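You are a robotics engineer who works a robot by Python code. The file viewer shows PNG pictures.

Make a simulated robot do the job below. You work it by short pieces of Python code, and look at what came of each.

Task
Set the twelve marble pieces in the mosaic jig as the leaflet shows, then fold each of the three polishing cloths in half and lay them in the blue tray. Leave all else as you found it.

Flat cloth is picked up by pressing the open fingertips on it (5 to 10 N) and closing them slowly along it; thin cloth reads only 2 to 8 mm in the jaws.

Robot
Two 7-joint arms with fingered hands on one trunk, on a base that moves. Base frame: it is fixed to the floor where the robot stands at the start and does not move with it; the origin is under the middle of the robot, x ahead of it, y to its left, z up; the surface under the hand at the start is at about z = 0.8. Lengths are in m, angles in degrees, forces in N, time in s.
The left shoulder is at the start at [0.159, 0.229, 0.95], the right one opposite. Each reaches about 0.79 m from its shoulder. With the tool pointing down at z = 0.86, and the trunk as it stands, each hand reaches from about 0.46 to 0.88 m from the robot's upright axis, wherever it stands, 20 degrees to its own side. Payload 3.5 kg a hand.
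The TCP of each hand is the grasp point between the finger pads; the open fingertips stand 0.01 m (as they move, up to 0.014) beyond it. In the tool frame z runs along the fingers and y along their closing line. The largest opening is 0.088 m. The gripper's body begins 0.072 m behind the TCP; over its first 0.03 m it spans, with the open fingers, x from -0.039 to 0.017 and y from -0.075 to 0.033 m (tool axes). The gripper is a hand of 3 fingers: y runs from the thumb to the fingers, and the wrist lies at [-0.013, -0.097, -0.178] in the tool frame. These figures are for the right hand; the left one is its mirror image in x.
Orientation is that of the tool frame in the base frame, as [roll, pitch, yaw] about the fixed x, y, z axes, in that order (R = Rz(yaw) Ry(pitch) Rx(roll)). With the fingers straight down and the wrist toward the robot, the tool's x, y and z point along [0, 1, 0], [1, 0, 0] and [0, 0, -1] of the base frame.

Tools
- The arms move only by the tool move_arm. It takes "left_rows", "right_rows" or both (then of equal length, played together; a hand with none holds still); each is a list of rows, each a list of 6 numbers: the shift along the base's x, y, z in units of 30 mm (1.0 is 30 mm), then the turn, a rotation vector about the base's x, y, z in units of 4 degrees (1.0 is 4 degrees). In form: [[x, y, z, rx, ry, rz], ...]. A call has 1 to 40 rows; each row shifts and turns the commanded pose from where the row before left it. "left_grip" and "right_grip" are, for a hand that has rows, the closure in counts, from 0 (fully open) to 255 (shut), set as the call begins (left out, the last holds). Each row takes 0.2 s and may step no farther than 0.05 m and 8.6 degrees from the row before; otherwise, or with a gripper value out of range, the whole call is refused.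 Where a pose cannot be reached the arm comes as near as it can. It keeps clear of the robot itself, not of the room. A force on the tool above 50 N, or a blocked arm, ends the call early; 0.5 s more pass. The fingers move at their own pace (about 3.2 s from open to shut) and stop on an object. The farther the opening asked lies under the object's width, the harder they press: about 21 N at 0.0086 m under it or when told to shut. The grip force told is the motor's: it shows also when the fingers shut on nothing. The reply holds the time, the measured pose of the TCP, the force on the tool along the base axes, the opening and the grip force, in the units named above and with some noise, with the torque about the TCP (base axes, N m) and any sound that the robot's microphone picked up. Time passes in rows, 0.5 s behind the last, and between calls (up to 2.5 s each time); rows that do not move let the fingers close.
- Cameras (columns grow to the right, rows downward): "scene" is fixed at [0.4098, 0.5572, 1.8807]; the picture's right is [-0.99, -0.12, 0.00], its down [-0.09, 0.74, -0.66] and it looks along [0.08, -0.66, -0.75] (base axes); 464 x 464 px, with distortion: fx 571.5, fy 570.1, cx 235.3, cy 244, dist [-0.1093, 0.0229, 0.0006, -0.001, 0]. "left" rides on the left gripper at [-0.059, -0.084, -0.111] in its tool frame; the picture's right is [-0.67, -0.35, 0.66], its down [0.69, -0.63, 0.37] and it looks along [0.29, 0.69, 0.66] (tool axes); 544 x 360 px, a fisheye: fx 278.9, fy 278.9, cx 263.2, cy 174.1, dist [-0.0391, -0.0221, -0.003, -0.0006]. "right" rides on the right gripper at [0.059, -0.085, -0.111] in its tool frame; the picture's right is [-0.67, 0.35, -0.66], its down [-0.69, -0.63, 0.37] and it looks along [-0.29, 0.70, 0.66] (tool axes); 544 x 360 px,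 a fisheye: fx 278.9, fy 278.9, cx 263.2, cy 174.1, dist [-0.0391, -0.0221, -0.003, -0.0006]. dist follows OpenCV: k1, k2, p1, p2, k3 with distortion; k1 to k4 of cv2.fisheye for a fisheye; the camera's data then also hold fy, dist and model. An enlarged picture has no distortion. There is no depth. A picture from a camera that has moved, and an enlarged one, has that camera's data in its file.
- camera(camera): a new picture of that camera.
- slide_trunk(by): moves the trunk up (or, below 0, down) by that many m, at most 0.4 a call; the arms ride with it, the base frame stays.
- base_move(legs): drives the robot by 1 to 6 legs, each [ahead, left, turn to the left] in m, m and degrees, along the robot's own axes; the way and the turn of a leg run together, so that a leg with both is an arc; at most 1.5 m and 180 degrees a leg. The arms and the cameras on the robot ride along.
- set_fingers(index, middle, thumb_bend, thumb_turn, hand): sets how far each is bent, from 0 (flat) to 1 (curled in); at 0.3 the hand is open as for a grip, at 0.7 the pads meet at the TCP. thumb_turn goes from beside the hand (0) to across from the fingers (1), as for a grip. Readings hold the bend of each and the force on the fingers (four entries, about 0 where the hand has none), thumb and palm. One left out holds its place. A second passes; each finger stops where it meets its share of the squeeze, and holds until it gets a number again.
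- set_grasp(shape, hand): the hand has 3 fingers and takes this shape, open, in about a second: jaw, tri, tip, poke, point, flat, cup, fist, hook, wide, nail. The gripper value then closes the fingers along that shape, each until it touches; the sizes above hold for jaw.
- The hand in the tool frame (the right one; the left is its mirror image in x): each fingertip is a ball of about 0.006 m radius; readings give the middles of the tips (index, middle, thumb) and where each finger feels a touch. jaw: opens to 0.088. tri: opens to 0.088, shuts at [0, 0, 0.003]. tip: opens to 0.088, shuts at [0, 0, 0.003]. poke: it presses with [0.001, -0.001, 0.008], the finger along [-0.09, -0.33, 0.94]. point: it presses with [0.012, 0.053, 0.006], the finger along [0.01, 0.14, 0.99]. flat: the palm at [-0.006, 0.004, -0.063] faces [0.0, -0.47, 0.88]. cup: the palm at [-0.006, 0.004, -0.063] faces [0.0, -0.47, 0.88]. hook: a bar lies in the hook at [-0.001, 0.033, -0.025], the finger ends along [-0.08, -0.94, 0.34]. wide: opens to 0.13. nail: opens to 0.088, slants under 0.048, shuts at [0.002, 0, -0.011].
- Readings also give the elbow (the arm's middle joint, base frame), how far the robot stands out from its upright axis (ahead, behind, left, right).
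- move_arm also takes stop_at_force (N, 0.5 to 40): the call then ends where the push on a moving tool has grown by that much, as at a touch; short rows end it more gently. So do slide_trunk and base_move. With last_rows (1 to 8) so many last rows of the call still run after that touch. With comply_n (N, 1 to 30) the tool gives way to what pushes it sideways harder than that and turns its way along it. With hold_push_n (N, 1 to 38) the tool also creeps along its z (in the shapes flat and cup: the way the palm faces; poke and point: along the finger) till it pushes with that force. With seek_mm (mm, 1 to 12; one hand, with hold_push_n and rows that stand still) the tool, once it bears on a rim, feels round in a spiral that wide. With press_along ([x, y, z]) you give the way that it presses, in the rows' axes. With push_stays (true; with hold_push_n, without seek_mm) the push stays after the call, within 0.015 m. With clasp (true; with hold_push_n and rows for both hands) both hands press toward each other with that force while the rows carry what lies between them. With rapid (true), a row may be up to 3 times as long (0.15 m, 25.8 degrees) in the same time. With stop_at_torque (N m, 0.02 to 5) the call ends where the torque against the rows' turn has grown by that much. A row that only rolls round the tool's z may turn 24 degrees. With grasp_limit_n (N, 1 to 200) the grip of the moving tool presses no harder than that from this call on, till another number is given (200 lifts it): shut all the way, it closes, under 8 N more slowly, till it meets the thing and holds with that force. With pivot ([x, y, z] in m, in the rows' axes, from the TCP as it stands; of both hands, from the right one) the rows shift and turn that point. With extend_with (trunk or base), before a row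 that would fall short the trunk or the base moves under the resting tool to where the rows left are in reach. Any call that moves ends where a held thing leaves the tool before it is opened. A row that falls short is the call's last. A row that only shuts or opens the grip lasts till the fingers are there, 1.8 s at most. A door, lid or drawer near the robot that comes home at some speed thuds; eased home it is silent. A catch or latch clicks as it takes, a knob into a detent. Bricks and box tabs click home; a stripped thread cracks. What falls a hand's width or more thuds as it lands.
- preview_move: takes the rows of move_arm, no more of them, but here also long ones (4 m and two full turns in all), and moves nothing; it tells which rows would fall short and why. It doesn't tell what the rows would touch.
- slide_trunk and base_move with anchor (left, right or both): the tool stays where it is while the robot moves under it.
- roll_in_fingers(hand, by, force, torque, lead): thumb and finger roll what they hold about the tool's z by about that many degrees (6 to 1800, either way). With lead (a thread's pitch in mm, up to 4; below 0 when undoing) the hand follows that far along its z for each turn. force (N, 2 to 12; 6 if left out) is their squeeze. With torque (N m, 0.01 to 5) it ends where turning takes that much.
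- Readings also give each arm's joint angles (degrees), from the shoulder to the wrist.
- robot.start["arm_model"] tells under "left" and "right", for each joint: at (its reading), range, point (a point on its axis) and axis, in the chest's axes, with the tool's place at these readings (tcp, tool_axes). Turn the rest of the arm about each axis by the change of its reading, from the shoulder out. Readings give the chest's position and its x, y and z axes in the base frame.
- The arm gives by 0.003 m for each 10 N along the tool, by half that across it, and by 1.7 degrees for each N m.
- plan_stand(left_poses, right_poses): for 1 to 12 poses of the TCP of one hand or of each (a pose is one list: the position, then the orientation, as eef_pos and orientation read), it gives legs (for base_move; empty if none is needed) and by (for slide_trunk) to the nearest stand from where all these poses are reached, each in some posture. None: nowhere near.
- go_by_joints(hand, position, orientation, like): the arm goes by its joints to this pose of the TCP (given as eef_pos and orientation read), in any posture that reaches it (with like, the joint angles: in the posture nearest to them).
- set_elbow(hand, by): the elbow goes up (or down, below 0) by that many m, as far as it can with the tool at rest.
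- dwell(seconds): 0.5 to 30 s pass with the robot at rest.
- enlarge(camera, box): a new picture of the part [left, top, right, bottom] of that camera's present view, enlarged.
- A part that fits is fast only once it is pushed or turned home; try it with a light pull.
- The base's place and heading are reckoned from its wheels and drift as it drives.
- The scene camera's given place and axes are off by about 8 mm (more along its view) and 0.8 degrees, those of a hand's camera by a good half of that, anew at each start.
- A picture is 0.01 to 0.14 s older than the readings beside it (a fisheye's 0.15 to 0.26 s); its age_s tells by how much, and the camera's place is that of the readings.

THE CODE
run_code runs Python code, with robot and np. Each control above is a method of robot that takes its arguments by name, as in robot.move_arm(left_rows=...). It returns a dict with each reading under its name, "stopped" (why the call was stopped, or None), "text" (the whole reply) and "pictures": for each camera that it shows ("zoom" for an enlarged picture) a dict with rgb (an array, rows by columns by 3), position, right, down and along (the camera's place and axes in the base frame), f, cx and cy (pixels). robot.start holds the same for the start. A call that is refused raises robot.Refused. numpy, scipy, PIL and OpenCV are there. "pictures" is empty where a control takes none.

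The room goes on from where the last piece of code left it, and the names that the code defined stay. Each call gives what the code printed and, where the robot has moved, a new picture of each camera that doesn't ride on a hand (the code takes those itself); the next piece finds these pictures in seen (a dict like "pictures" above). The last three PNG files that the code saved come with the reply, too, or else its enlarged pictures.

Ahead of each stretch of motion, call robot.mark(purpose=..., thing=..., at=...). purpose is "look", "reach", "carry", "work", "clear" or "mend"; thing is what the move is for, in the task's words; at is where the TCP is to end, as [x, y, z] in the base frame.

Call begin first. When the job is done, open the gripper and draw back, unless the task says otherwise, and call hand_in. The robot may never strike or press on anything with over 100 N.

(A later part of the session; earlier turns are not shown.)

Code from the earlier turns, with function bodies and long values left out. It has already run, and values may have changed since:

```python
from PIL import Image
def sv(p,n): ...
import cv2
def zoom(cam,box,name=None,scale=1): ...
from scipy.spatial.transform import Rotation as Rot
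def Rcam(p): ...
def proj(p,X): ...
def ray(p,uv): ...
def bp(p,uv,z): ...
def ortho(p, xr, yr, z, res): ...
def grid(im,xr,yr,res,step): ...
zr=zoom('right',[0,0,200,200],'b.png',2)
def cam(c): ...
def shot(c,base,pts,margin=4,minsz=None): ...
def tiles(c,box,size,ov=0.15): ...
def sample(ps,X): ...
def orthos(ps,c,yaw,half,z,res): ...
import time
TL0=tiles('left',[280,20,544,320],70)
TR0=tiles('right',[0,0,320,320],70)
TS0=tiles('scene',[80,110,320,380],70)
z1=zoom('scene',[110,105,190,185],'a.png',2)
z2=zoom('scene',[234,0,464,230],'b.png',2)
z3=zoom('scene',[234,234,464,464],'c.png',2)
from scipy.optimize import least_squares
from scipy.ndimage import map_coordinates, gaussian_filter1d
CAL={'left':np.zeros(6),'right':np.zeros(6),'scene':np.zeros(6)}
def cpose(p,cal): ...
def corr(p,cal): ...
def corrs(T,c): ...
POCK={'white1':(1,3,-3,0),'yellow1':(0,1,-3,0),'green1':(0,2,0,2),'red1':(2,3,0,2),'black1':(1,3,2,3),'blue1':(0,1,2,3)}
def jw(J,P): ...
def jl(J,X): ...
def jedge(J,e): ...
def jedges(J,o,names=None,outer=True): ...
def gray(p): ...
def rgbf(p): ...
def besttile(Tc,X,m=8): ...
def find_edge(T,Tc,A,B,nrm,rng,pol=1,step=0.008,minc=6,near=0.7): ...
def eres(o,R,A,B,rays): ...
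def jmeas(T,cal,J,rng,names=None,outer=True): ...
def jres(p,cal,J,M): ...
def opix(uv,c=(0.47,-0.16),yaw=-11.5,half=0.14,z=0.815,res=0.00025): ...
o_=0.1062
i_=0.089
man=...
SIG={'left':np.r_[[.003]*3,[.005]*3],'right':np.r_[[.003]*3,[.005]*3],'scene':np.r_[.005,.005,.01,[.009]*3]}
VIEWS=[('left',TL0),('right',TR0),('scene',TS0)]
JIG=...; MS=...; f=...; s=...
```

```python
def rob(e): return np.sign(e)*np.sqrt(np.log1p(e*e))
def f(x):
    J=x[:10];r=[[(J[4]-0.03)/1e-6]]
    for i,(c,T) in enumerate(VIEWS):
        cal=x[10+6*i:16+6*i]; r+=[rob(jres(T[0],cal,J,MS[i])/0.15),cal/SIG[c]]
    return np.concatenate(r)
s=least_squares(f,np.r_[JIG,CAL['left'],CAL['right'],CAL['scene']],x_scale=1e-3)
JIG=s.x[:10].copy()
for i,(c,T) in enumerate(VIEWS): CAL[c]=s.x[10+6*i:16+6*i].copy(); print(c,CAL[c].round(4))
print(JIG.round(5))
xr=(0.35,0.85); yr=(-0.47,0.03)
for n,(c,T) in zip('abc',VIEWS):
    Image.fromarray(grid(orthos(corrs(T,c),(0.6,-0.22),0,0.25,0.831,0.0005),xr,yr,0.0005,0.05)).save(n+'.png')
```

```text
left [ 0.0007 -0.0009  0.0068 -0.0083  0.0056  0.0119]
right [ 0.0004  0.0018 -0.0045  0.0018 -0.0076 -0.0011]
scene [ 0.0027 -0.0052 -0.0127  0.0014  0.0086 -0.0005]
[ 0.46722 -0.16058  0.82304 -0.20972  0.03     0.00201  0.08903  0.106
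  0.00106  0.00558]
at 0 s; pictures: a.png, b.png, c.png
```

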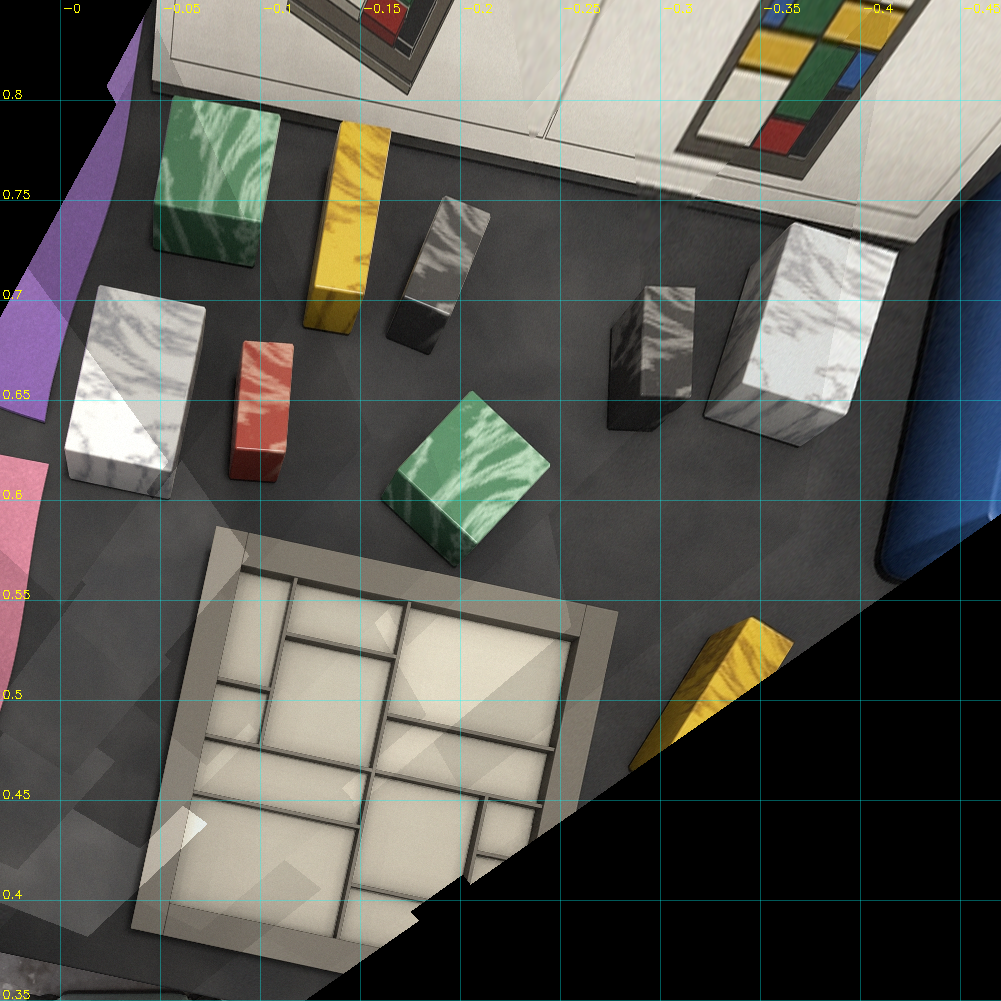

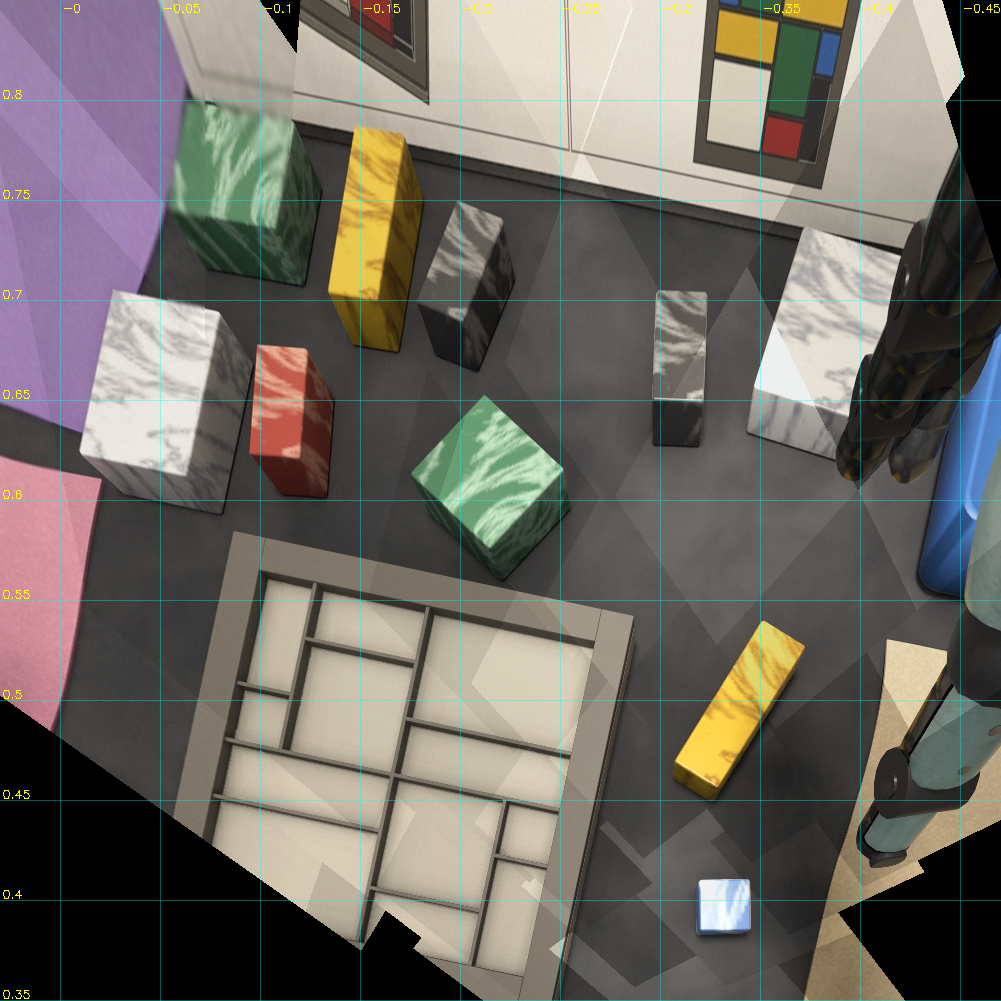

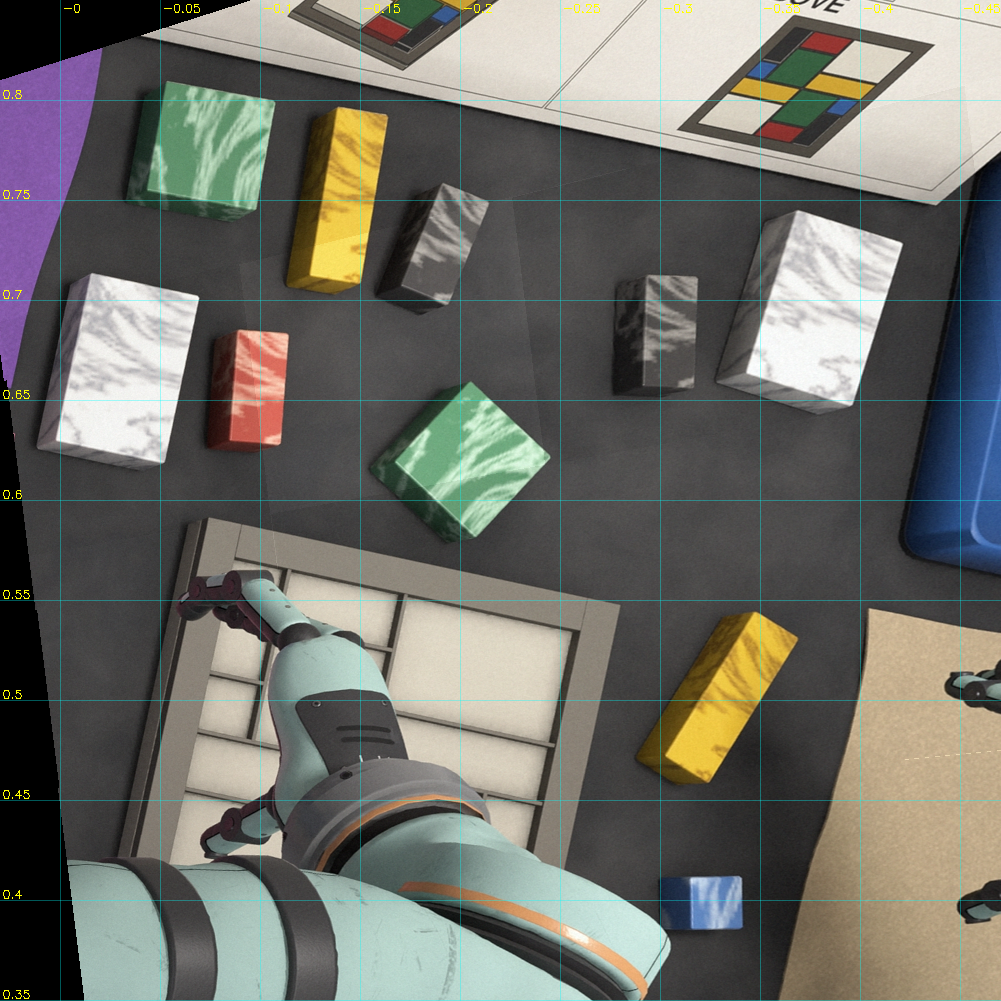

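```python
NU={'white':(3,2),'green':(2,2),'yellow':(3,1),'red':(2,1),'black':(2,1),'blue':(1,1)}
BX=np.array([0.004,0.019,0.0008,0.8075])  # gap, height, edge radius, table z
def dims(name,B=None):
    B=BX if B is None else B
    n=NU[name[:-1]]; return np.array([n[0]*.03-B[0],n[1]*.03-B[0],B[1]])
def Rz(a): return Rot.from_euler('z',a).as_matrix()
BE=[(ax,s1,s2) for ax in range(3) for s1 in(-1,1) for s2 in(-1,1)]
def bedge(c,R,d,r,e,trim=0.0):
    ax,s1,s2=e; i,j=[k for k in range(3) if k!=ax]; h=d/2-r
    A=np.zeros(3);A[i]=s1*h[i];A[j]=s2*h[j];B=A.copy();A[ax]=-h[ax]+trim;B[ax]=h[ax]-trim
    n=np.zeros(3);n[i]=s1;n[j]=s2
    return c+R@A,c+R@B,R@n/np.sqrt(2)
def bsil(c,R,d,o):
    ol=R.T@(o-c); E=[]
    for e in BE:
        ax,s1,s2=e; i,j=[k for k in range(3) if k!=ax]
        if (ol[i]*s1>d[i]/2)!=(ol[j]*s2>d[j]/2): E.append(e)
    return E
def outn(o,A,B,n):
    m=np.cross(A-o,B-o); m/=np.linalg.norm(m); return m if m@n>0 else -m
def bmeas(T,cal,c,R,d,r,rng,step=0.004,edges=None,pol=0,minc=2.5):
    Tc=[corr(p,cal) for p in T]; o=Tc[0]['position']; M=[]
    for e in (edges or bsil(c,R,d,o)):
        A,B,n=bedge(c,R,d,r,e,0.0015); m=outn(o,A,B,n)
        ry=find_edge(T,Tc,A+m*r,B+m*r,-m,rng,pol=pol,step=step,minc=minc)
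        if len(ry): M.append((e,ry))
    return M
def bres(p,cal,c,R,d,r,M):
    o,Rc=cpose(p,cal); out=[np.zeros(0)]
    for e,ry in M:
        A,B,n=bedge(c,R,d,r,e); m=outn(o,A,B,n)
        out.append(((ry@Rc@m)*np.linalg.norm((A+B)/2-o)-r)*1000)
    return np.concatenate(out)
def px(u,v): return np.array([0.85-v*0.0005,0.03-u*0.0005])
init={'whiteA':([92,274],[199,296],[165,463],[58,441]),'whiteB':([797,210],[902,243],[852,405],[747,372]),
'greenA':([167,82],[275,101],[256,209],[148,190]),'greenB':([471,382],[550,457],[475,537],[396,462]),
'yellowA':([338,107],[388,114],[360,283],[310,277]),'yellowB':([755,612],[798,638],[711,783],[667,757]),
'redA':([238,330],[289,333],[281,445],[231,441]),'blackA':([443,183],[489,202],[449,305],[402,288]),
'blackB':([647,275],[697,277],[694,388],[643,386]),'blueA':([691,877],[742,877],[742,929],[691,929])}
PC={}
for k,q in init.items():
    P=np.array([px(*a) for a in q]); P=np.c_[P,np.full(4,0.831)]
    o=corr(TS0[0],CAL['scene'])['position']; P=o+(P-o)*(o[2]-0.8268)/(o[2]-0.831)
    v=P[0]+P[1]-P[2]-P[3]; PC[k]=np.r_[P.mean(0)[:2],np.arctan2(v[1],v[0])]
def pbox(k,q,B): return np.array([q[0],q[1],B[3]+B[1]/2]),Rz(q[2]),dims(k,B),B[2]
keys=list(PC)
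for rng in (0.003,0.0015,0.001):
    BM={(k,i):bmeas(T,CAL[c],*pbox(k,PC[k],BX),rng) for k in keys for i,(c,T) in enumerate(VIEWS)}
    def f(x):
        J=x[:10];B=x[28:32];r=[[(J[4]-0.03)/1e-6,(B[2]-0.0008)/0.0005]]
        for i,(c,T) in enumerate(VIEWS):
            cal=x[10+6*i:16+6*i]; r+=[rob(jres(T[0],cal,J,MS[i])/0.15),cal/SIG[c]]
            for j,k in enumerate(keys): r.append(rob(bres(T[0],cal,*pbox(k,x[32+3*j:35+3*j],B),BM[k,i])/(0.2 if rng<0.002 else 0.6)))
        return np.concatenate(r)
    s=least_squares(f,np.r_[JIG,CAL['left'],CAL['right'],CAL['scene'],BX,np.concatenate([PC[k] for k in keys])],x_scale=1e-3,max_nfev=15)
    JIG=s.x[:10].copy();BX=s.x[28:32].copy()
    for i,(c,T) in enumerate(VIEWS): CAL[c]=s.x[10+6*i:16+6*i].copy()
    for j,k in enumerate(keys): PC[k]=s.x[32+3*j:35+3*j].copy()
    print(JIG.round(5),BX.round(5))
print({c:v.round(4) for c,v in CAL.items()})
for k in keys: print(k,PC[k][:2].round(4),np.degrees(PC[k][2]).round(1),[(len(e),np.median(np.abs(e)).round(2)) for e in [bres(T[0],CAL[c],*pbox(k,PC[k],BX),BM[k,i]) for i,(c,T) in enumerate(VIEWS)] if len(e)])
```

```text
[ 0.46746 -0.16055  0.823   -0.21023  0.03     0.00201  0.08903  0.106
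  0.00104  0.00557] [0.00351 0.02018 0.00147 0.80513]
[ 0.46748 -0.1607   0.82305 -0.21036  0.03     0.00201  0.08903  0.10601
  0.00101  0.00555] [0.00326 0.02012 0.00182 0.80524]
[ 0.46738 -0.16069  0.82304 -0.21029  0.03     0.00201  0.08903  0.10601
  0.001    0.00555] [0.00325 0.02    0.00181 0.80532]
{'left': array([ 0.0004, -0.0012,  0.007 , -0.0082,  0.0047,  0.0113]), 'right': array([ 0.0006,  0.0017, -0.0043,  0.0024, -0.0072, -0.0015]), 'scene': array([ 0.0046, -0.0053, -0.0118,  0.0013,  0.0101, -0.0015])}
whiteA [ 0.6677 -0.0375] -11.9 [(72, np.float64(0.07)), (72, np.float64(0.05)), (72, np.float64(0.08))]
whiteB [ 0.6982 -0.3881] -17.5 [(72, np.float64(0.04)), (52, np.float64(0.05)), (72, np.float64(0.03))]
greenA [ 0.7798 -0.0795] -10.3 [(56, np.float64(0.03)), (45, np.float64(0.45)), (57, np.float64(0.08))]
greenB [ 0.622 -0.211] -43.1 [(58, np.float64(0.04)), (58, np.float64(0.05)), (47, np.float64(0.04))]
yellowA [ 0.7548 -0.149 ] -9.4 [(56, np.float64(0.06)), (56, np.float64(0.06)), (56, np.float64(0.05))]
yellowB [ 0.5023 -0.3412] -32.0 [(30, np.float64(0.04)), (56, np.float64(0.07)), (56, np.float64(0.04))]
redA [ 0.6582 -0.1036] -4.3 [(42, np.float64(0.04)), (42, np.float64(0.06)), (41, np.float64(0.04))]
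blackA [ 0.7303 -0.1972] -22.1 [(42, np.float64(0.05)), (42, np.float64(0.11)), (38, np.float64(0.16))]
blackB [ 0.6862 -0.3103] -2.2 [(42, np.float64(0.1)), (42, np.float64(0.11)), (41, np.float64(0.11))]
blueA [ 0.3989 -0.3334] 0.8 [(26, np.float64(0.06)), (26, np.float64(0.1))]
at 0 s; pictures: none, as the robot has not moved
```

```python
AM=robot.start['arm_model']
def Rpsi(psi):
    t=np.radians(psi); y=np.array([np.cos(t),np.sin(t),0]); z=np.array([0,0,-1.]); return np.array([np.cross(y,z),y,z]).T
def Reul(o): return Rot.from_euler('xyz',o,degrees=True).as_matrix()
def eul(R): return Rot.from_matrix(R).as_euler('xyz',degrees=True)
def orthn(R):
    U,S,Vt=np.linalg.svd(R); return U@Vt
def rodr(a,t):
    K=np.array([[0,-a[2],a[1]],[a[2],0,-a[0]],[-a[1],a[0],0]]); return np.eye(3)+np.sin(t)*K+(1-np.cos(t))*K@K
def fk(h,q,ch):
    m=AM[h]; R=np.eye(3);t=np.zeros(3);P=[];Ax=[]
    for i in range(7):
        a=np.array(m['axis'][i]);a=a/np.linalg.norm(a);p=np.array(m['point'][i]); P.append(R@p+t);Ax.append(R@a)
        Ri=rodr(a,np.radians(q[i]-m['at'][i])); t=t+R@(p-Ri@p);R=R@Ri
    cp,cR=ch
    return cp+cR@(R@np.array(m['tcp'])+t), cR@R@orthn(np.array(m['tool_axes']).T), cp+np.array(P)@cR.T, np.array(Ax)@cR.T
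def chest(r): return np.array(r['chest position']),orthn(np.array(r['chest axes']).T)
CH0=chest(robot.start)
for h in('left','right'):
    p,R,P,_=fk(h,AM[h]['at'],CH0); print(p.round(4),eul(R).round(1)); print(P.round(3))
ST=robot.start
def pose(h,r=None):
    r=r or ST; return np.array(r[h+'_eef_pos']),Reul(r[h+'_orientation'])
def longrows(h,targets,start=None):
    p,R=start or pose(h); rows=[]
    for q,Q in targets:
        q=np.array(q,float); rows.append(np.r_[(q-p)/0.03,Rot.from_matrix(Q@R.T).as_rotvec(degrees=True)/4].tolist()); p,R=q,Q
    return rows
def prev(h,targets): return robot.preview_move(**{h+'_rows':longrows(h,targets)})
def pocket(k,J=None):
    a0,a1,b0,b1=POCK[k]; J=JIG if J is None else J
    return jw(J,[(a0+a1)*.015,(b0+b1)*.015,-J[9]])
r=prev('right',[([*PC['whiteB'][:2],0.9],Rpsi(72.5)),([*PC['whiteB'][:2],0.825],Rpsi(72.5)),([*PC['whiteB'][:2],0.9],Rpsi(72.5)),(pocket('white1')+[0,0,.07],Rpsi(-12)),(pocket('white1')+[0,0,.02],Rpsi(-12))])
print(r)
```

```text
[0.4752 0.0184 0.9883] [179.7   0.   90.1]
[[0.136 0.173 0.921]
 [0.159 0.229 0.95 ]
 [0.217 0.264 1.01 ]
 [0.362 0.318 1.156]
 [0.381 0.225 1.173]
 [0.377 0.031 1.166]
 [0.411 0.031 1.122]]
[ 0.4459 -0.3529  0.9381] [179.8  -0.2  89.9]
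[[ 0.136 -0.173  0.921]
 [ 0.161 -0.235  0.927]
 [ 0.13  -0.307  0.973]
 [ 0.084 -0.476  1.093]
 [ 0.175 -0.454  1.114]
 [ 0.348 -0.366  1.116]
 [ 0.382 -0.366  1.072]]
{'stopped': None, 'text': 'right hand would fall short: row 1, 2, 3, 4 (row 1: joint 7 at its end (1 is at the shoulder); short by 0.233 m and 67.0 degrees; another posture of the arm reaches the last pose; with extend_with the robot looks for a place from which the rows are in reach)\nright fingertips at the last pose, as now bent (base frame): [[0.564, -0.222, 0.837], [0.563, -0.236, 0.836], [0.467, -0.206, 0.838]]', 'right hand would fall short': 'row 1, 2, 3, 4 (row 1: joint 7 at its end (1 is at the shoulder); short by 0.233 m and 67.0 degrees; another posture of the arm reaches the last pose; with extend_with the robot looks for a place from which the rows are in reach)', 'right fingertips at the last pose, as now bent (base frame)': [[0.564, -0.222, 0.837], [0.563, -0.236, 0.836], [0.467, -0.206, 0.838]], 'pictures': {}}
at 0 s; pictures: scene
```

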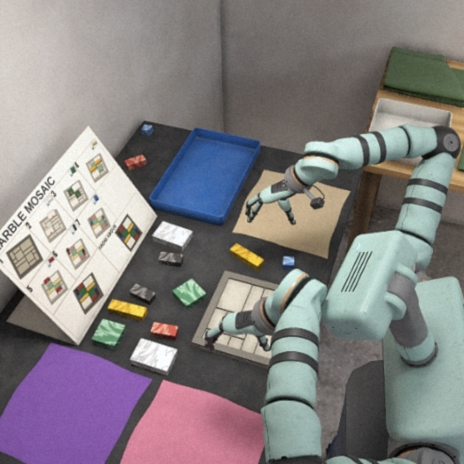

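```python
for h in('left','right'):
    p,R,P,_=fk(h,AM[h]['at'],CH0); print(h,R.T@(pose(h)[0]-p))
TOFF={h:fk(h,AM[h]['at'],CH0)[1].T@(pose(h)[0]-fk(h,AM[h]['at'],CH0)[0]) for h in('left','right')}
LIM=np.array(AM['left']['range'])
def fk2(h,q,ch):
    p,R,P,A=fk(h,q,ch); return p+R@TOFF[h],R,P,A
def jac(p,P,A): return np.vstack([np.cross(A,p-P).T,A.T*0.2])
def ik(h,pt,Rt,q0,ch,it=60,cen=0.0):
    q=np.array(q0,float)
    for i in range(it):
        p,R,P,A=fk2(h,q,ch); e=np.r_[pt-p,Rot.from_matrix(Rt@R.T).as_rotvec()*0.2]
        if np.linalg.norm(e)<1e-4 and (cen==0 or i>it-15): break
        J=jac(p,P,A); fr=np.ones(7,bool)
        for _ in range(3):
            Jf=J*fr; Ji=Jf.T@np.linalg.inv(Jf@Jf.T+1e-5*np.eye(6)); dq=Ji@e
            if cen and i<=it-15:
                u=(q-LIM.mean(1))/(np.diff(LIM)[:,0]/2); dq=dq-(np.eye(7)-Ji@Jf)@(u**7*fr)*cen
            dq=np.degrees(dq); dq*=min(1,12/max(np.abs(dq).max(),1e-9))
            bad=((q<=LIM[:,0]+1e-6)&(dq<0))|((q>=LIM[:,1]-1e-6)&(dq>0))
            if not bad.any(): break
            fr&=~bad
        q=np.clip(q+dq,LIM[:,0],LIM[:,1])
    p,R,P,A=fk2(h,q,ch); e=np.r_[pt-p,Rot.from_matrix(Rt@R.T).as_rotvec()*0.2]
    return q,np.linalg.norm(e),P
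def margin(q): return np.minimum(q-LIM[:,0],LIM[:,1]-q).min()
rs=np.random.RandomState(0)
def allik(h,pt,Rt,ch,n=25):
    S=[]
    for i in range(n):
        q0=LIM[:,0]+rs.rand(7)*np.diff(LIM)[:,0]
        q,e,P=ik(h,np.array(pt,float),Rt,q0,ch,it=70,cen=0.5)
        if e<1e-3 and not any(np.abs(q-s[0]).max()<35 for s in S): S.append((q,P))
    return S
t0=time.time()
for h,pt,psi in[('right',[.698,-.388,.825],72.5),('right',[.698,-.388,.825],-107.5),('right',[.517,-.217,.835],-12),('left',[.668,-.0375,.825],-102),('left',[.418,-.104,.835],-12),('right',[.418,-.104,.835],-12),('right',[.668,-.0375,.825],78)]:
    print(h,pt,psi)
    for q,P in allik(h,pt,Rpsi(psi),CH0): print('   ',q.round(),'m',round(margin(q)),'elbow',P[3].round(2))
print(time.time()-t0)
```

```text
left [-0.00114891  0.00421766  0.00321376]
right [-0.00100817  0.00401375  0.00347454]
right [0.698, -0.388, 0.825] 72.5
    [113.  68. -85.  34. -76. 107.  65.] m 32 elbow [ 0.4  -0.41  0.98]
    [  96.   57.  -13.   33.  128. -133.  -27.] m 31 elbow [ 0.42 -0.4   0.93]
    [ 122.   37.  113.   33.  -18. -137.  -58.] m 27 elbow [ 0.45 -0.31  0.99]
    [122.  37. 113.  33.  59. 137.  19.] m 27 elbow [ 0.45 -0.31  0.99]
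    [100.  43.  39.  33. 132. 160.  24.] m 4 elbow [ 0.44 -0.35  0.92]
right [0.698, -0.388, 0.825] -107.5
    [ 126.   10.  107.   48.   16.  104. -136.] m 33 elbow [ 0.46 -0.17  0.98]
    [ 111.   54.  -67.   48.  161.  164. -139.] m 0 elbow [ 0.44 -0.35  0.96]
    [ 131.   52. -121.   48. -126.  124. -103.] m 26 elbow [ 0.43 -0.33  1.03]
    [ 118.    9.   86.   48.  -74. -115.  110.] m 32 elbow [ 0.46 -0.17  0.94]
    [ 131.   53. -119.   48.  140. -125.  164.] m 8 elbow [ 0.43 -0.33  1.03]
    [ 112.   54.  -69.   48.  129. -161. -172.] m 0 elbow [ 0.44 -0.35  0.97]
right [0.517, -0.217, 0.835] -12
    [ 123.   89.  -79.  138.  104. -102.  122.] m 6 elbow [ 0.32 -0.48  1.03]
    [ 132.   90.  -90.  138. -137.   97. -118.] m 6 elbow [ 0.31 -0.47  1.05]
    [-21. 132.  61. 130. 103. -83. 114.] m 14 elbow [ 0.28 -0.45  1.08]
    [ -14.  134.   53.  130. -122.   79. -111.] m 13 elbow [ 0.27 -0.44  1.1 ]
left [0.668, -0.0375, 0.825] -102
    [ 132.  -10.  108.   41.   -8. -131.  -51.] m 13 elbow [0.42 0.07 0.98]
    [124.  29. -83.  42. -71.  91.  86.] m 40 elbow [0.46 0.22 0.99]
    [132. -10. 108.  42.  77. 131.  33.] m 13 elbow [0.42 0.07 0.97]
    [ 108.   17.  -24.   41.  119. -119.  -20.] m 39 elbow [0.46 0.19 0.91]
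    [ 139.   24. -134.   41. -148.  -84.  -60.] m 13 elbow [0.44 0.18 1.04]
left [0.418, -0.104, 0.835] -12
    [ 144.   29.  -84.  119.  110. -102.  144.] m 25 elbow [0.42 0.19 1.09]
right [0.418, -0.104, 0.835] -12
right [0.668, -0.0375, 0.825] 78
    [  96.   35.  -29.   72.  115. -108.    4.] m 49 elbow [ 0.45 -0.29  0.88]
    [ 138.  -16.  115.   72.  -18. -125.  -56.] m 7 elbow [ 0.39 -0.04  0.99]
    [126.  52. -93.  73. -65.  64. 122.] m 44 elbow [ 0.44 -0.32  1.02]
    [138. -16. 115.  72.  74. 125.  36.] m 7 elbow [ 0.39 -0.04  0.99]
    [ 106.   46.  -55.   72. -103.   86.  125.] m 47 elbow [ 0.45 -0.33  0.94]
    [ 93.   4.  18.  71. 143. 157.  64.] m 7 elbow [ 0.44 -0.16  0.82]
    [ 151.   39. -144.   72. -154.  -53.  -61.] m 3 elbow [ 0.41 -0.25  1.11]
3.4802324771881104
at 0 s; pictures: none, as the robot has not moved
```

```python
z7=zoom('left',[440,260,540,360],'a.png',2)
z8=zoom('right',[0,260,100,360],'b.png',2)
z9=zoom('scene',[300,330,434,464],'c.png',2)
```

```text
at 0 s; pictures: a.png, b.png, c.png
```

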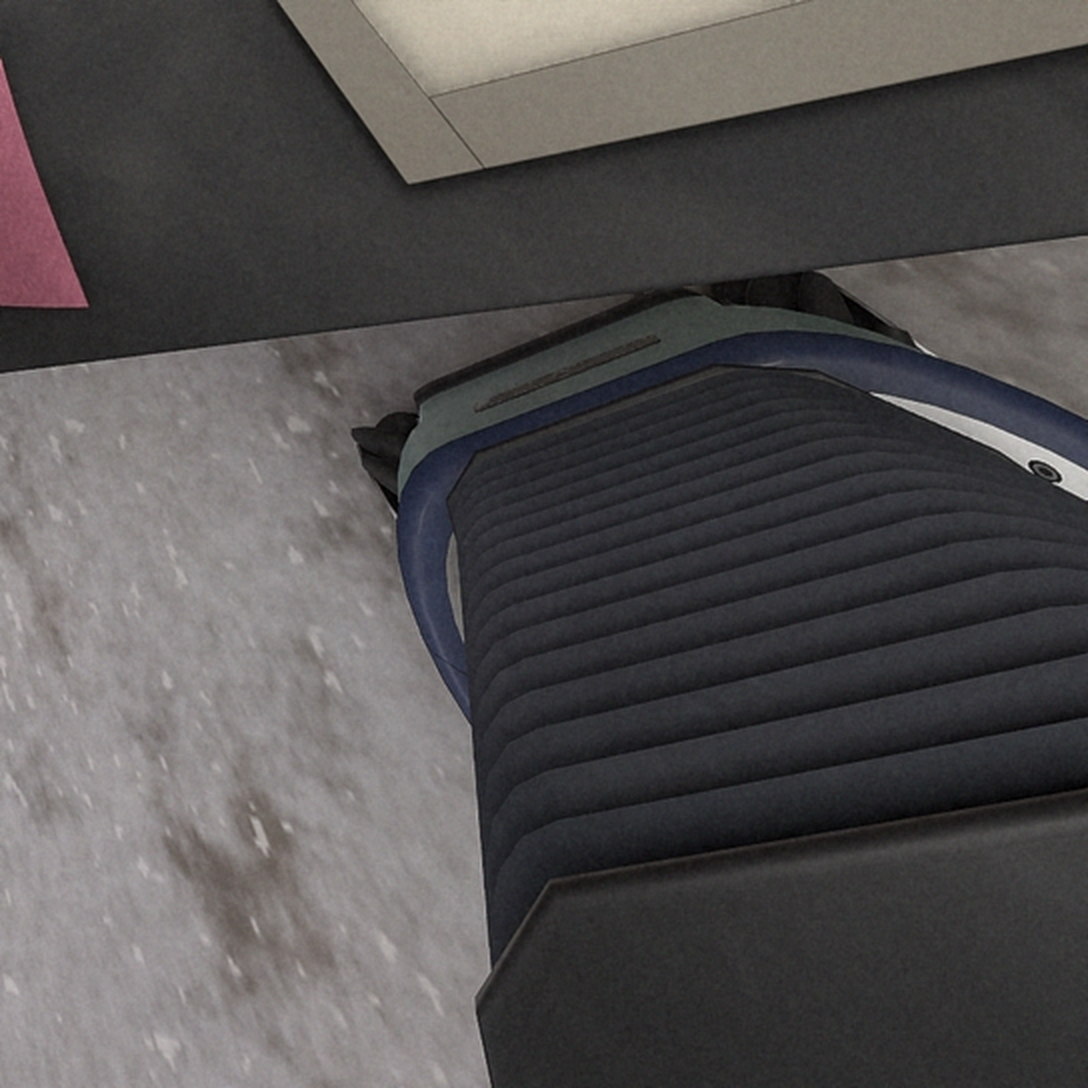

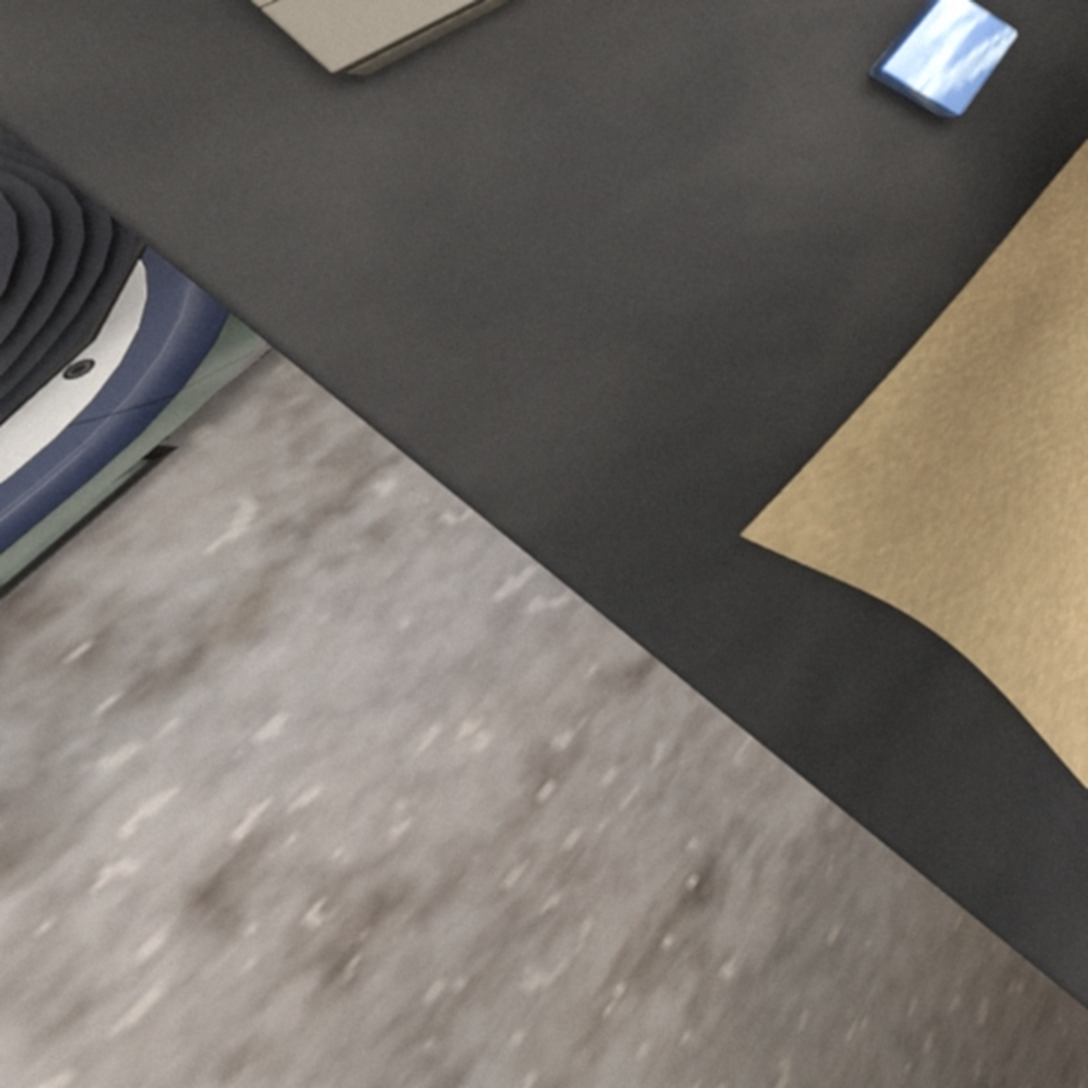

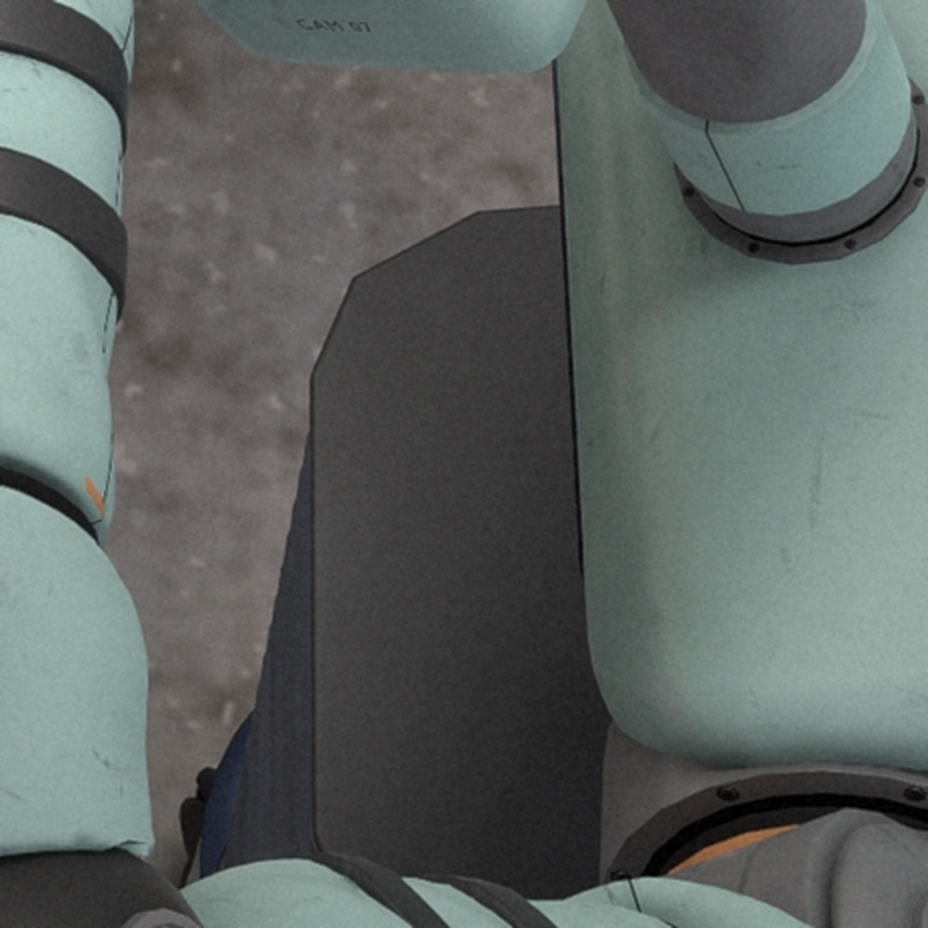

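```python
def tri(obs):
    A=np.zeros((3,3));b=np.zeros(3);L=[]
    for p,uv in obs:
        d=ray(p,uv)[0];o=np.array(p['position']);M=np.eye(3)-np.outer(d,d);A+=M;b+=M@o;L.append((M,o))
    X=np.linalg.solve(A,b); return X,max(np.linalg.norm(M@(X-o)) for M,o in L)
c7=corr(z7,CAL['left']);c9=corr(z9,CAL['scene']);c8=corr(z8,CAL['right'])
X,e=tri([(c7,[276,441]),(c9,[158,418])]);print(X,e)
print(bp(c9,np.array([[312,378],[355,278],[477,211],[560,206]])/2,X[2]).round(3), bp(c7,np.array([[477,1000],[495,1088]])/2,X[2]).round(3))
for z in(0.03,0.08,0.15): print(z,bp(c7,np.array([[415,392],[690,286],[352,430],[820,272]])/2,z).round(3).tolist(),bp(c8,np.array([[175,448],[0,598]])/2,z).round(3).tolist())
U=np.array([np.cos(JIG[3]),np.sin(JIG[3]),0]);V=np.array([-U[1],U[0],0])
print('front edge u',bp(c7,np.array([[0,373],[1088,237]])/2,BX[3])@U,bp(c8,np.array([[300,370],[1088,1005]])/2,BX[3])@U)
TS1=TS0+tiles('scene',[0,330,320,464],134)+tiles('scene',[230,150,370,290],140)
TL1=TL0+tiles('left',[120,40,330,360],110)
im=orthos(corrs(TS1,'scene'),0.7*U+0*V,np.degrees(JIG[3]),(0.42,0.75),BX[3],0.001)
Image.fromarray(grid(im,(0.28,1.12),(-.75,.75),0.001,0.1)).save('a.png')
im=orthos(corrs(TL1,'left'),0.7*U+0.35*V,np.degrees(JIG[3]),(0.42,0.4),BX[3],0.001)
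Image.fromarray(grid(im,(0.28,1.12),(-.05,.75),0.001,0.1)).save('b.png')
im=orthos(corrs(TR0+[zr],'right'),0.7*U+0.35*V,np.degrees(JIG[3]),(0.42,0.4),BX[3],0.001)
Image.fromarray(grid(im,(0.28,1.12),(-.05,.75),0.001,0.1)).save('c.png')
```

```text
[0.23938432 0.07746874 0.69214455] 0.0005995967847625142
[[ 0.24  -0.083  0.692]
 [ 0.225 -0.124  0.692]
 [ 0.182 -0.156  0.692]
 [ 0.152 -0.162  0.692]] [[0.225 0.117 0.692]
 [0.213 0.126 0.692]]
0.03 [[0.217, 0.119, 0.03], [0.215, -0.126, 0.03], [0.21, 0.193, 0.03], [0.198, -0.2, 0.03]] [[0.075, -0.203, 0.03], [0.006, -0.203, 0.03]]
0.08 [[0.226, 0.111, 0.08], [0.224, -0.122, 0.08], [0.219, 0.182, 0.08], [0.207, -0.193, 0.08]] [[0.089, -0.207, 0.08], [0.023, -0.207, 0.08]]
0.15 [[0.238, 0.101, 0.15], [0.236, -0.116, 0.15], [0.231, 0.166, 0.15], [0.22, -0.183, 0.15]] [[0.109, -0.214, 0.15], [0.048, -0.214, 0.15]]
front edge u [0.35589794 0.35549817] [0.35608713 0.35656429]
at 0 s; pictures: a.png, b.png, c.png
```

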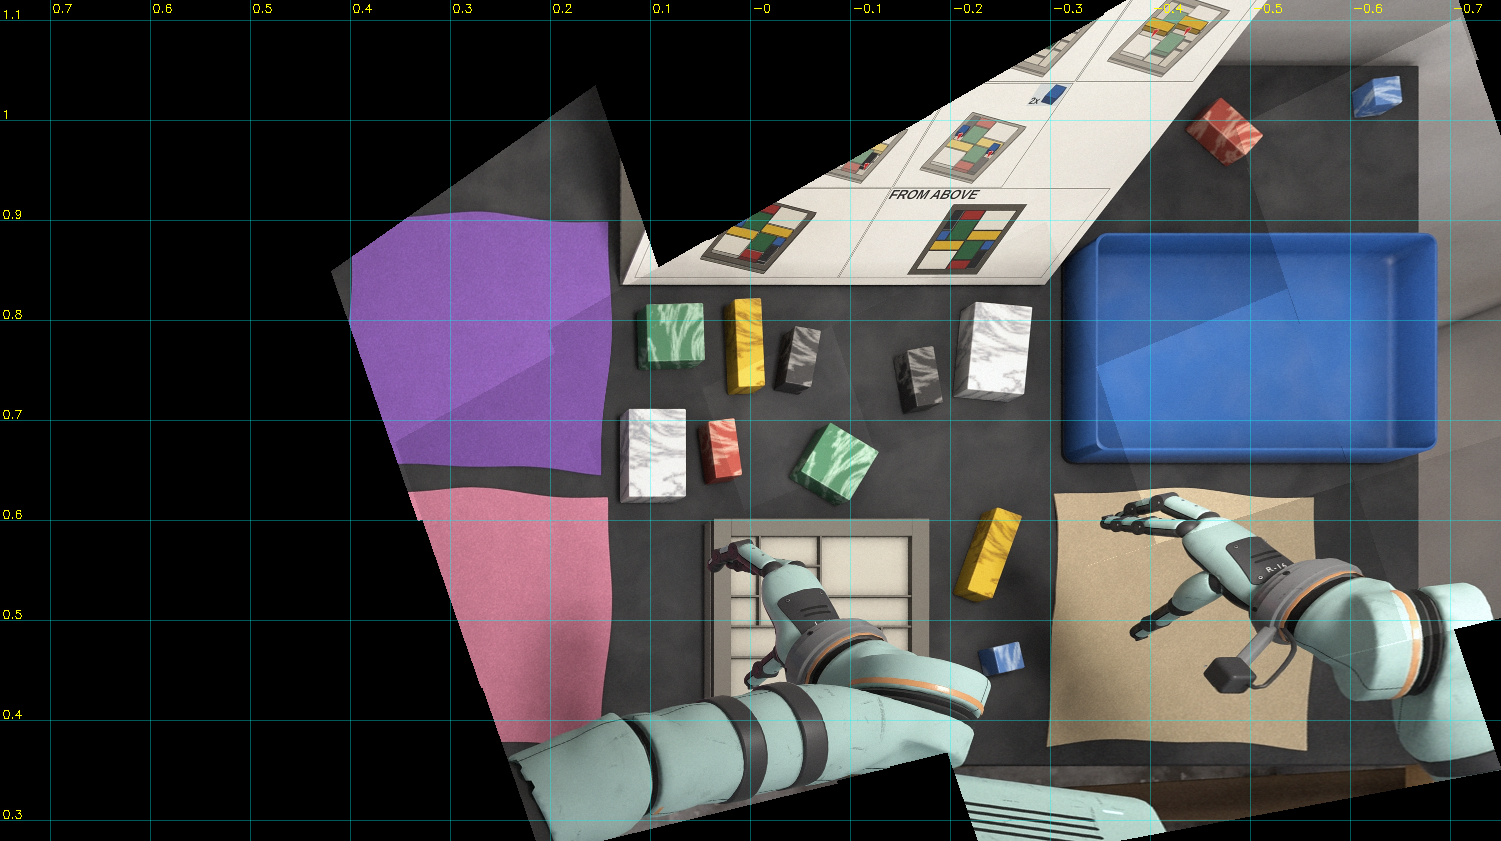

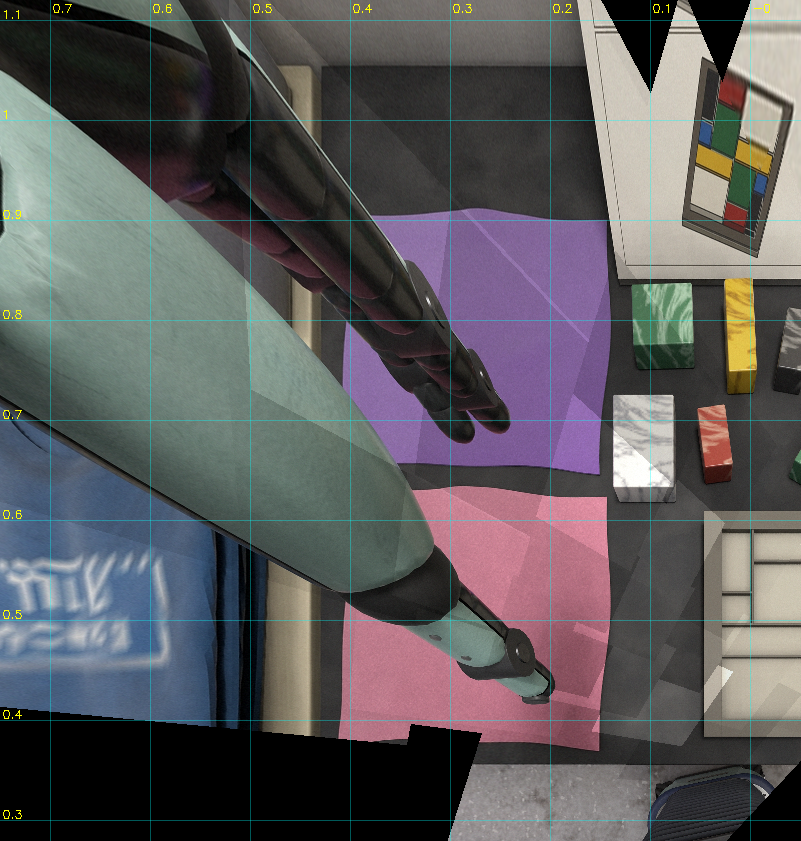

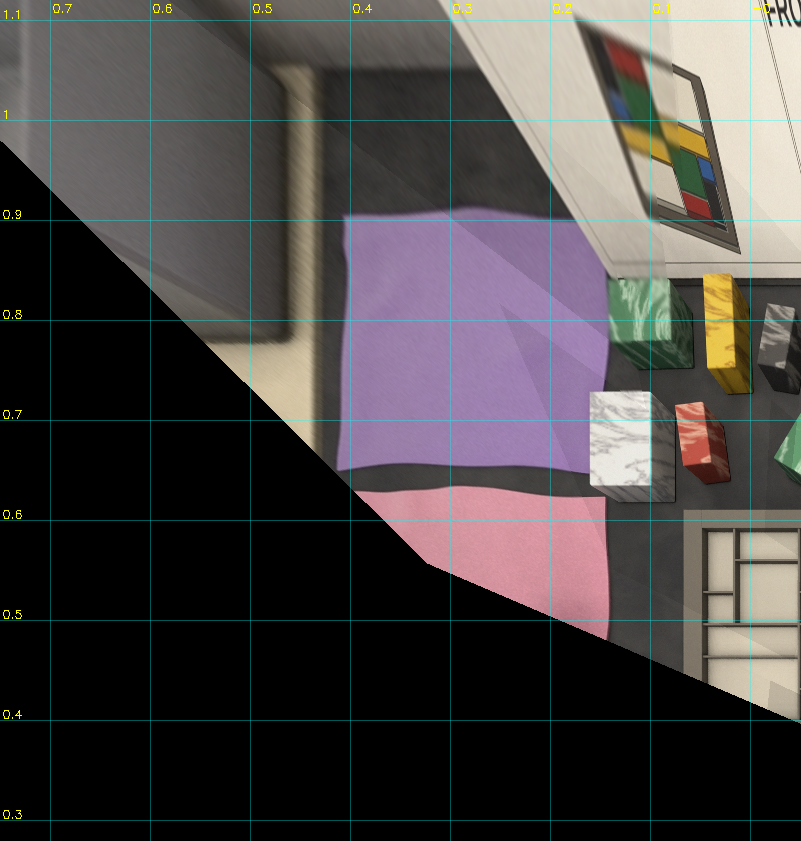

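```python
def chest_at(x,y,hd,dz=0):
    Rb=Rz(np.radians(hd)); return Rb@(CH0[0]-[-0.0017,0,0])+[x,y,dz], Rb@CH0[1]
QN={'left':np.array([130,35,-70,85,115,-105,60.]),'right':np.array([110,60,-50,90,115,-105,60.])}
def bestik(h,pt,R,ch,q0=None):
    best=None
    for q in ([QN[h]+[0,0,0,0,0,0,d] for d in(-60,0,80)] if q0 is None else [q0]):
        q,e,P=ik(h,np.array(pt,float),R,q,ch,it=60,cen=0.5)
        if e<1e-3 and q[5]<0 and (best is None or margin(q)>margin(best[0])): best=(q,P)
    return best
JY=np.degrees(JIG[3])
def tab(ch,hands=('left','right')):
    for h in hands:
        s=''
        for k in keys:
            a=np.degrees(PC[k][2]); opts=[a-90 if h=='left' else a+90]
            if k[:3] in('gre','blu'): opts.append(a)
            for psi in opts:
                b=bestik(h,[*PC[k][:2],0.825],Rpsi(psi),ch); s+=' %s@%d:%s'%(k,psi,'--' if b is None else '%d'%margin(b[0]))
        print(h,s); s=''
        for k in POCK:
            s+=' %s:'%k
            for psi in (JY,JY+(90 if h=='right' else -90)):
                b=bestik(h,pocket(k)+[0,0,.02],Rpsi(psi),ch); s+='%s/'%('--' if b is None else '%d'%margin(b[0]))
        print('    ',s)
for st in [(0,0,0,0),(0,0,0,0.1),(0.03,0,0,0.1),(0.03,-0.03,-12,0.1),(0.02,0.03,-12,0.1),(0.04,0.0,-12,0.15)]:
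    print(st); tab(chest_at(*st))
```

```text
(0, 0, 0, 0)
left  whiteA@-101:40 whiteB@-107:-- greenA@-100:-- greenA@-10:-- greenB@-133:-- greenB@-43:34 yellowA@-99:-- yellowB@-122:-- redA@-94:34 blackA@-112:-- blackB@-92:-- blueA@-89:18 blueA@0:0
      white1:32/29/ yellow1:32/34/ green1:35/44/ red1:40/39/ black1:40/40/ blue1:32/40/ white2:24/34/ yellow2:31/43/ green2:27/41/ red2:22/41/ black2:24/35/ blue2:29/32/
right  whiteA@78:47 whiteB@72:31 greenA@79:-- greenA@-10:56 greenB@46:41 greenB@-43:25 yellowA@80:17 yellowB@57:25 redA@85:35 blackA@67:47 blackB@87:20 blueA@90:0 blueA@0:--
      white1:5/23/ yellow1:--/20/ green1:6/23/ red1:15/32/ black1:18/33/ blue1:10/22/ white2:--/5/ yellow2:1/14/ green2:--/10/ red2:--/2/ black2:--/7/ blue2:--/15/
(0, 0, 0, 0.1)
left  whiteA@-101:39 whiteB@-107:-- greenA@-100:-- greenA@-10:17 greenB@-133:-- greenB@-43:32 yellowA@-99:-- yellowB@-122:-- redA@-94:34 blackA@-112:-- blackB@-92:-- blueA@-89:17 blueA@0:--
      white1:29/30/ yellow1:30/35/ green1:40/45/ red1:42/39/ black1:40/48/ blue1:30/47/ white2:19/32/ yellow2:29/42/ green2:27/41/ red2:18/39/ black2:23/35/ blue2:24/32/
right  whiteA@78:57 whiteB@72:35 greenA@79:-- greenA@-10:56 greenB@46:39 greenB@-43:20 yellowA@80:23 yellowB@57:30 redA@85:46 blackA@67:54 blackB@87:33 blueA@90:18 blueA@0:--
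      white1:3/28/ yellow1:--/17/ green1:4/21/ red1:13/32/ black1:16/31/ blue1:8/20/ white2:--/3/ yellow2:0/12/ green2:--/7/ red2:--/--/ black2:--/3/ blue2:--/12/
(0.03, 0, 0, 0.1)
left  whiteA@-101:44 whiteB@-107:-- greenA@-100:-- greenA@-10:38 greenB@-133:-- greenB@-43:35 yellowA@-99:-- yellowB@-122:-- redA@-94:39 blackA@-112:-- blackB@-92:-- blueA@-89:17 blueA@0:--
      white1:28/32/ yellow1:29/36/ green1:33/47/ red1:42/42/ black1:35/51/ blue1:26/40/ white2:12/26/ yellow2:22/36/ green2:22/42/ red2:13/34/ black2:19/35/ blue2:23/33/
right  whiteA@78:56 whiteB@72:37 greenA@79:29 greenA@-10:61 greenB@46:32 greenB@-43:14 yellowA@80:48 yellowB@57:24 redA@85:45 blackA@67:52 blackB@87:28 blueA@90:17 blueA@0:--
      white1:--/21/ yellow1:--/11/ green1:0/15/ red1:6/25/ black1:10/23/ blue1:3/14/ white2:--/--/ yellow2:--/6/ green2:--/2/ red2:--/--/ black2:--/0/ blue2:--/7/
(0.03, -0.03, -12, 0.1)
left  whiteA@-101:40 whiteB@-107:-- greenA@-100:11 greenA@-10:65 greenB@-133:38 greenB@-43:47 yellowA@-99:22 yellowB@-122:27 redA@-94:50 blackA@-112:-- blackB@-92:-- blueA@-89:38 blueA@0:12
      white1:27/44/ yellow1:17/34/ green1:16/28/ red1:24/39/ black1:15/32/ blue1:7/21/ white2:0/8/ yellow2:7/17/ green2:8/22/ red2:0/14/ black2:6/24/ blue2:13/32/
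right  whiteA@78:37 whiteB@72:37 greenA@79:-- greenA@-10:28 greenB@46:44 greenB@-43:19 yellowA@80:-- yellowB@57:26 redA@85:44 blackA@67:45 blackB@87:41 blueA@90:17 blueA@0:--
      white1:10/30/ yellow1:2/19/ green1:15/27/ red1:22/38/ black1:26/38/ blue1:16/28/ white2:0/9/ yellow2:9/18/ green2:--/10/ red2:--/1/ black2:--/2/ blue2:--/12/
(0.02, 0.03, -12, 0.1)
left  whiteA@-101:45 whiteB@-107:-- greenA@-100:-- greenA@-10:57 greenB@-133:-- greenB@-43:49 yellowA@-99:-- yellowB@-122:-- redA@-94:55 blackA@-112:-- blackB@-92:-- blueA@-89:28 blueA@0:5
      white1:34/47/ yellow1:24/48/ green1:25/40/ red1:35/51/ black1:27/42/ blue1:20/31/ white2:5/19/ yellow2:14/28/ green2:15/35/ red2:8/27/ black2:14/38/ blue2:21/46/
right  whiteA@78:43 whiteB@72:-- greenA@79:-- greenA@-10:37 greenB@46:48 greenB@-43:26 yellowA@80:-- yellowB@57:35 redA@85:48 blackA@67:35 blackB@87:15 blueA@90:17 blueA@0:0
      white1:10/35/ yellow1:0/24/ green1:11/29/ red1:19/40/ black1:22/38/ blue1:14/28/ white2:--/9/ yellow2:5/19/ green2:--/13/ red2:--/4/ black2:--/8/ blue2:--/18/
(0.04, 0.0, -12, 0.15)
left  whiteA@-101:47 whiteB@-107:-- greenA@-100:-- greenA@-10:63 greenB@-133:31 greenB@-43:53 yellowA@-99:-- yellowB@-122:21 redA@-94:57 blackA@-112:-- blackB@-92:-- blueA@-89:30 blueA@0:7
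      white1:26/49/ yellow1:15/39/ green1:16/32/ red1:28/43/ black1:20/35/ blue1:13/24/ white2:--/12/ yellow2:4/21/ green2:5/28/ red2:0/20/ black2:4/30/ blue2:11/38/
right  whiteA@78:41 whiteB@72:32 greenA@79:-- greenA@-10:35 greenB@46:43 greenB@-43:17 yellowA@80:-- yellowB@57:29 redA@85:47 blackA@67:47 blackB@87:41 blueA@90:20 blueA@0:--
      white1:8/30/ yellow1:0/19/ green1:11/25/ red1:19/36/ black1:23/36/ blue1:13/25/ white2:--/7/ yellow2:5/16/ green2:--/10/ red2:--/1/ black2:--/3/ blue2:--/13/
at 0 s; pictures: none, as the robot has not moved
```

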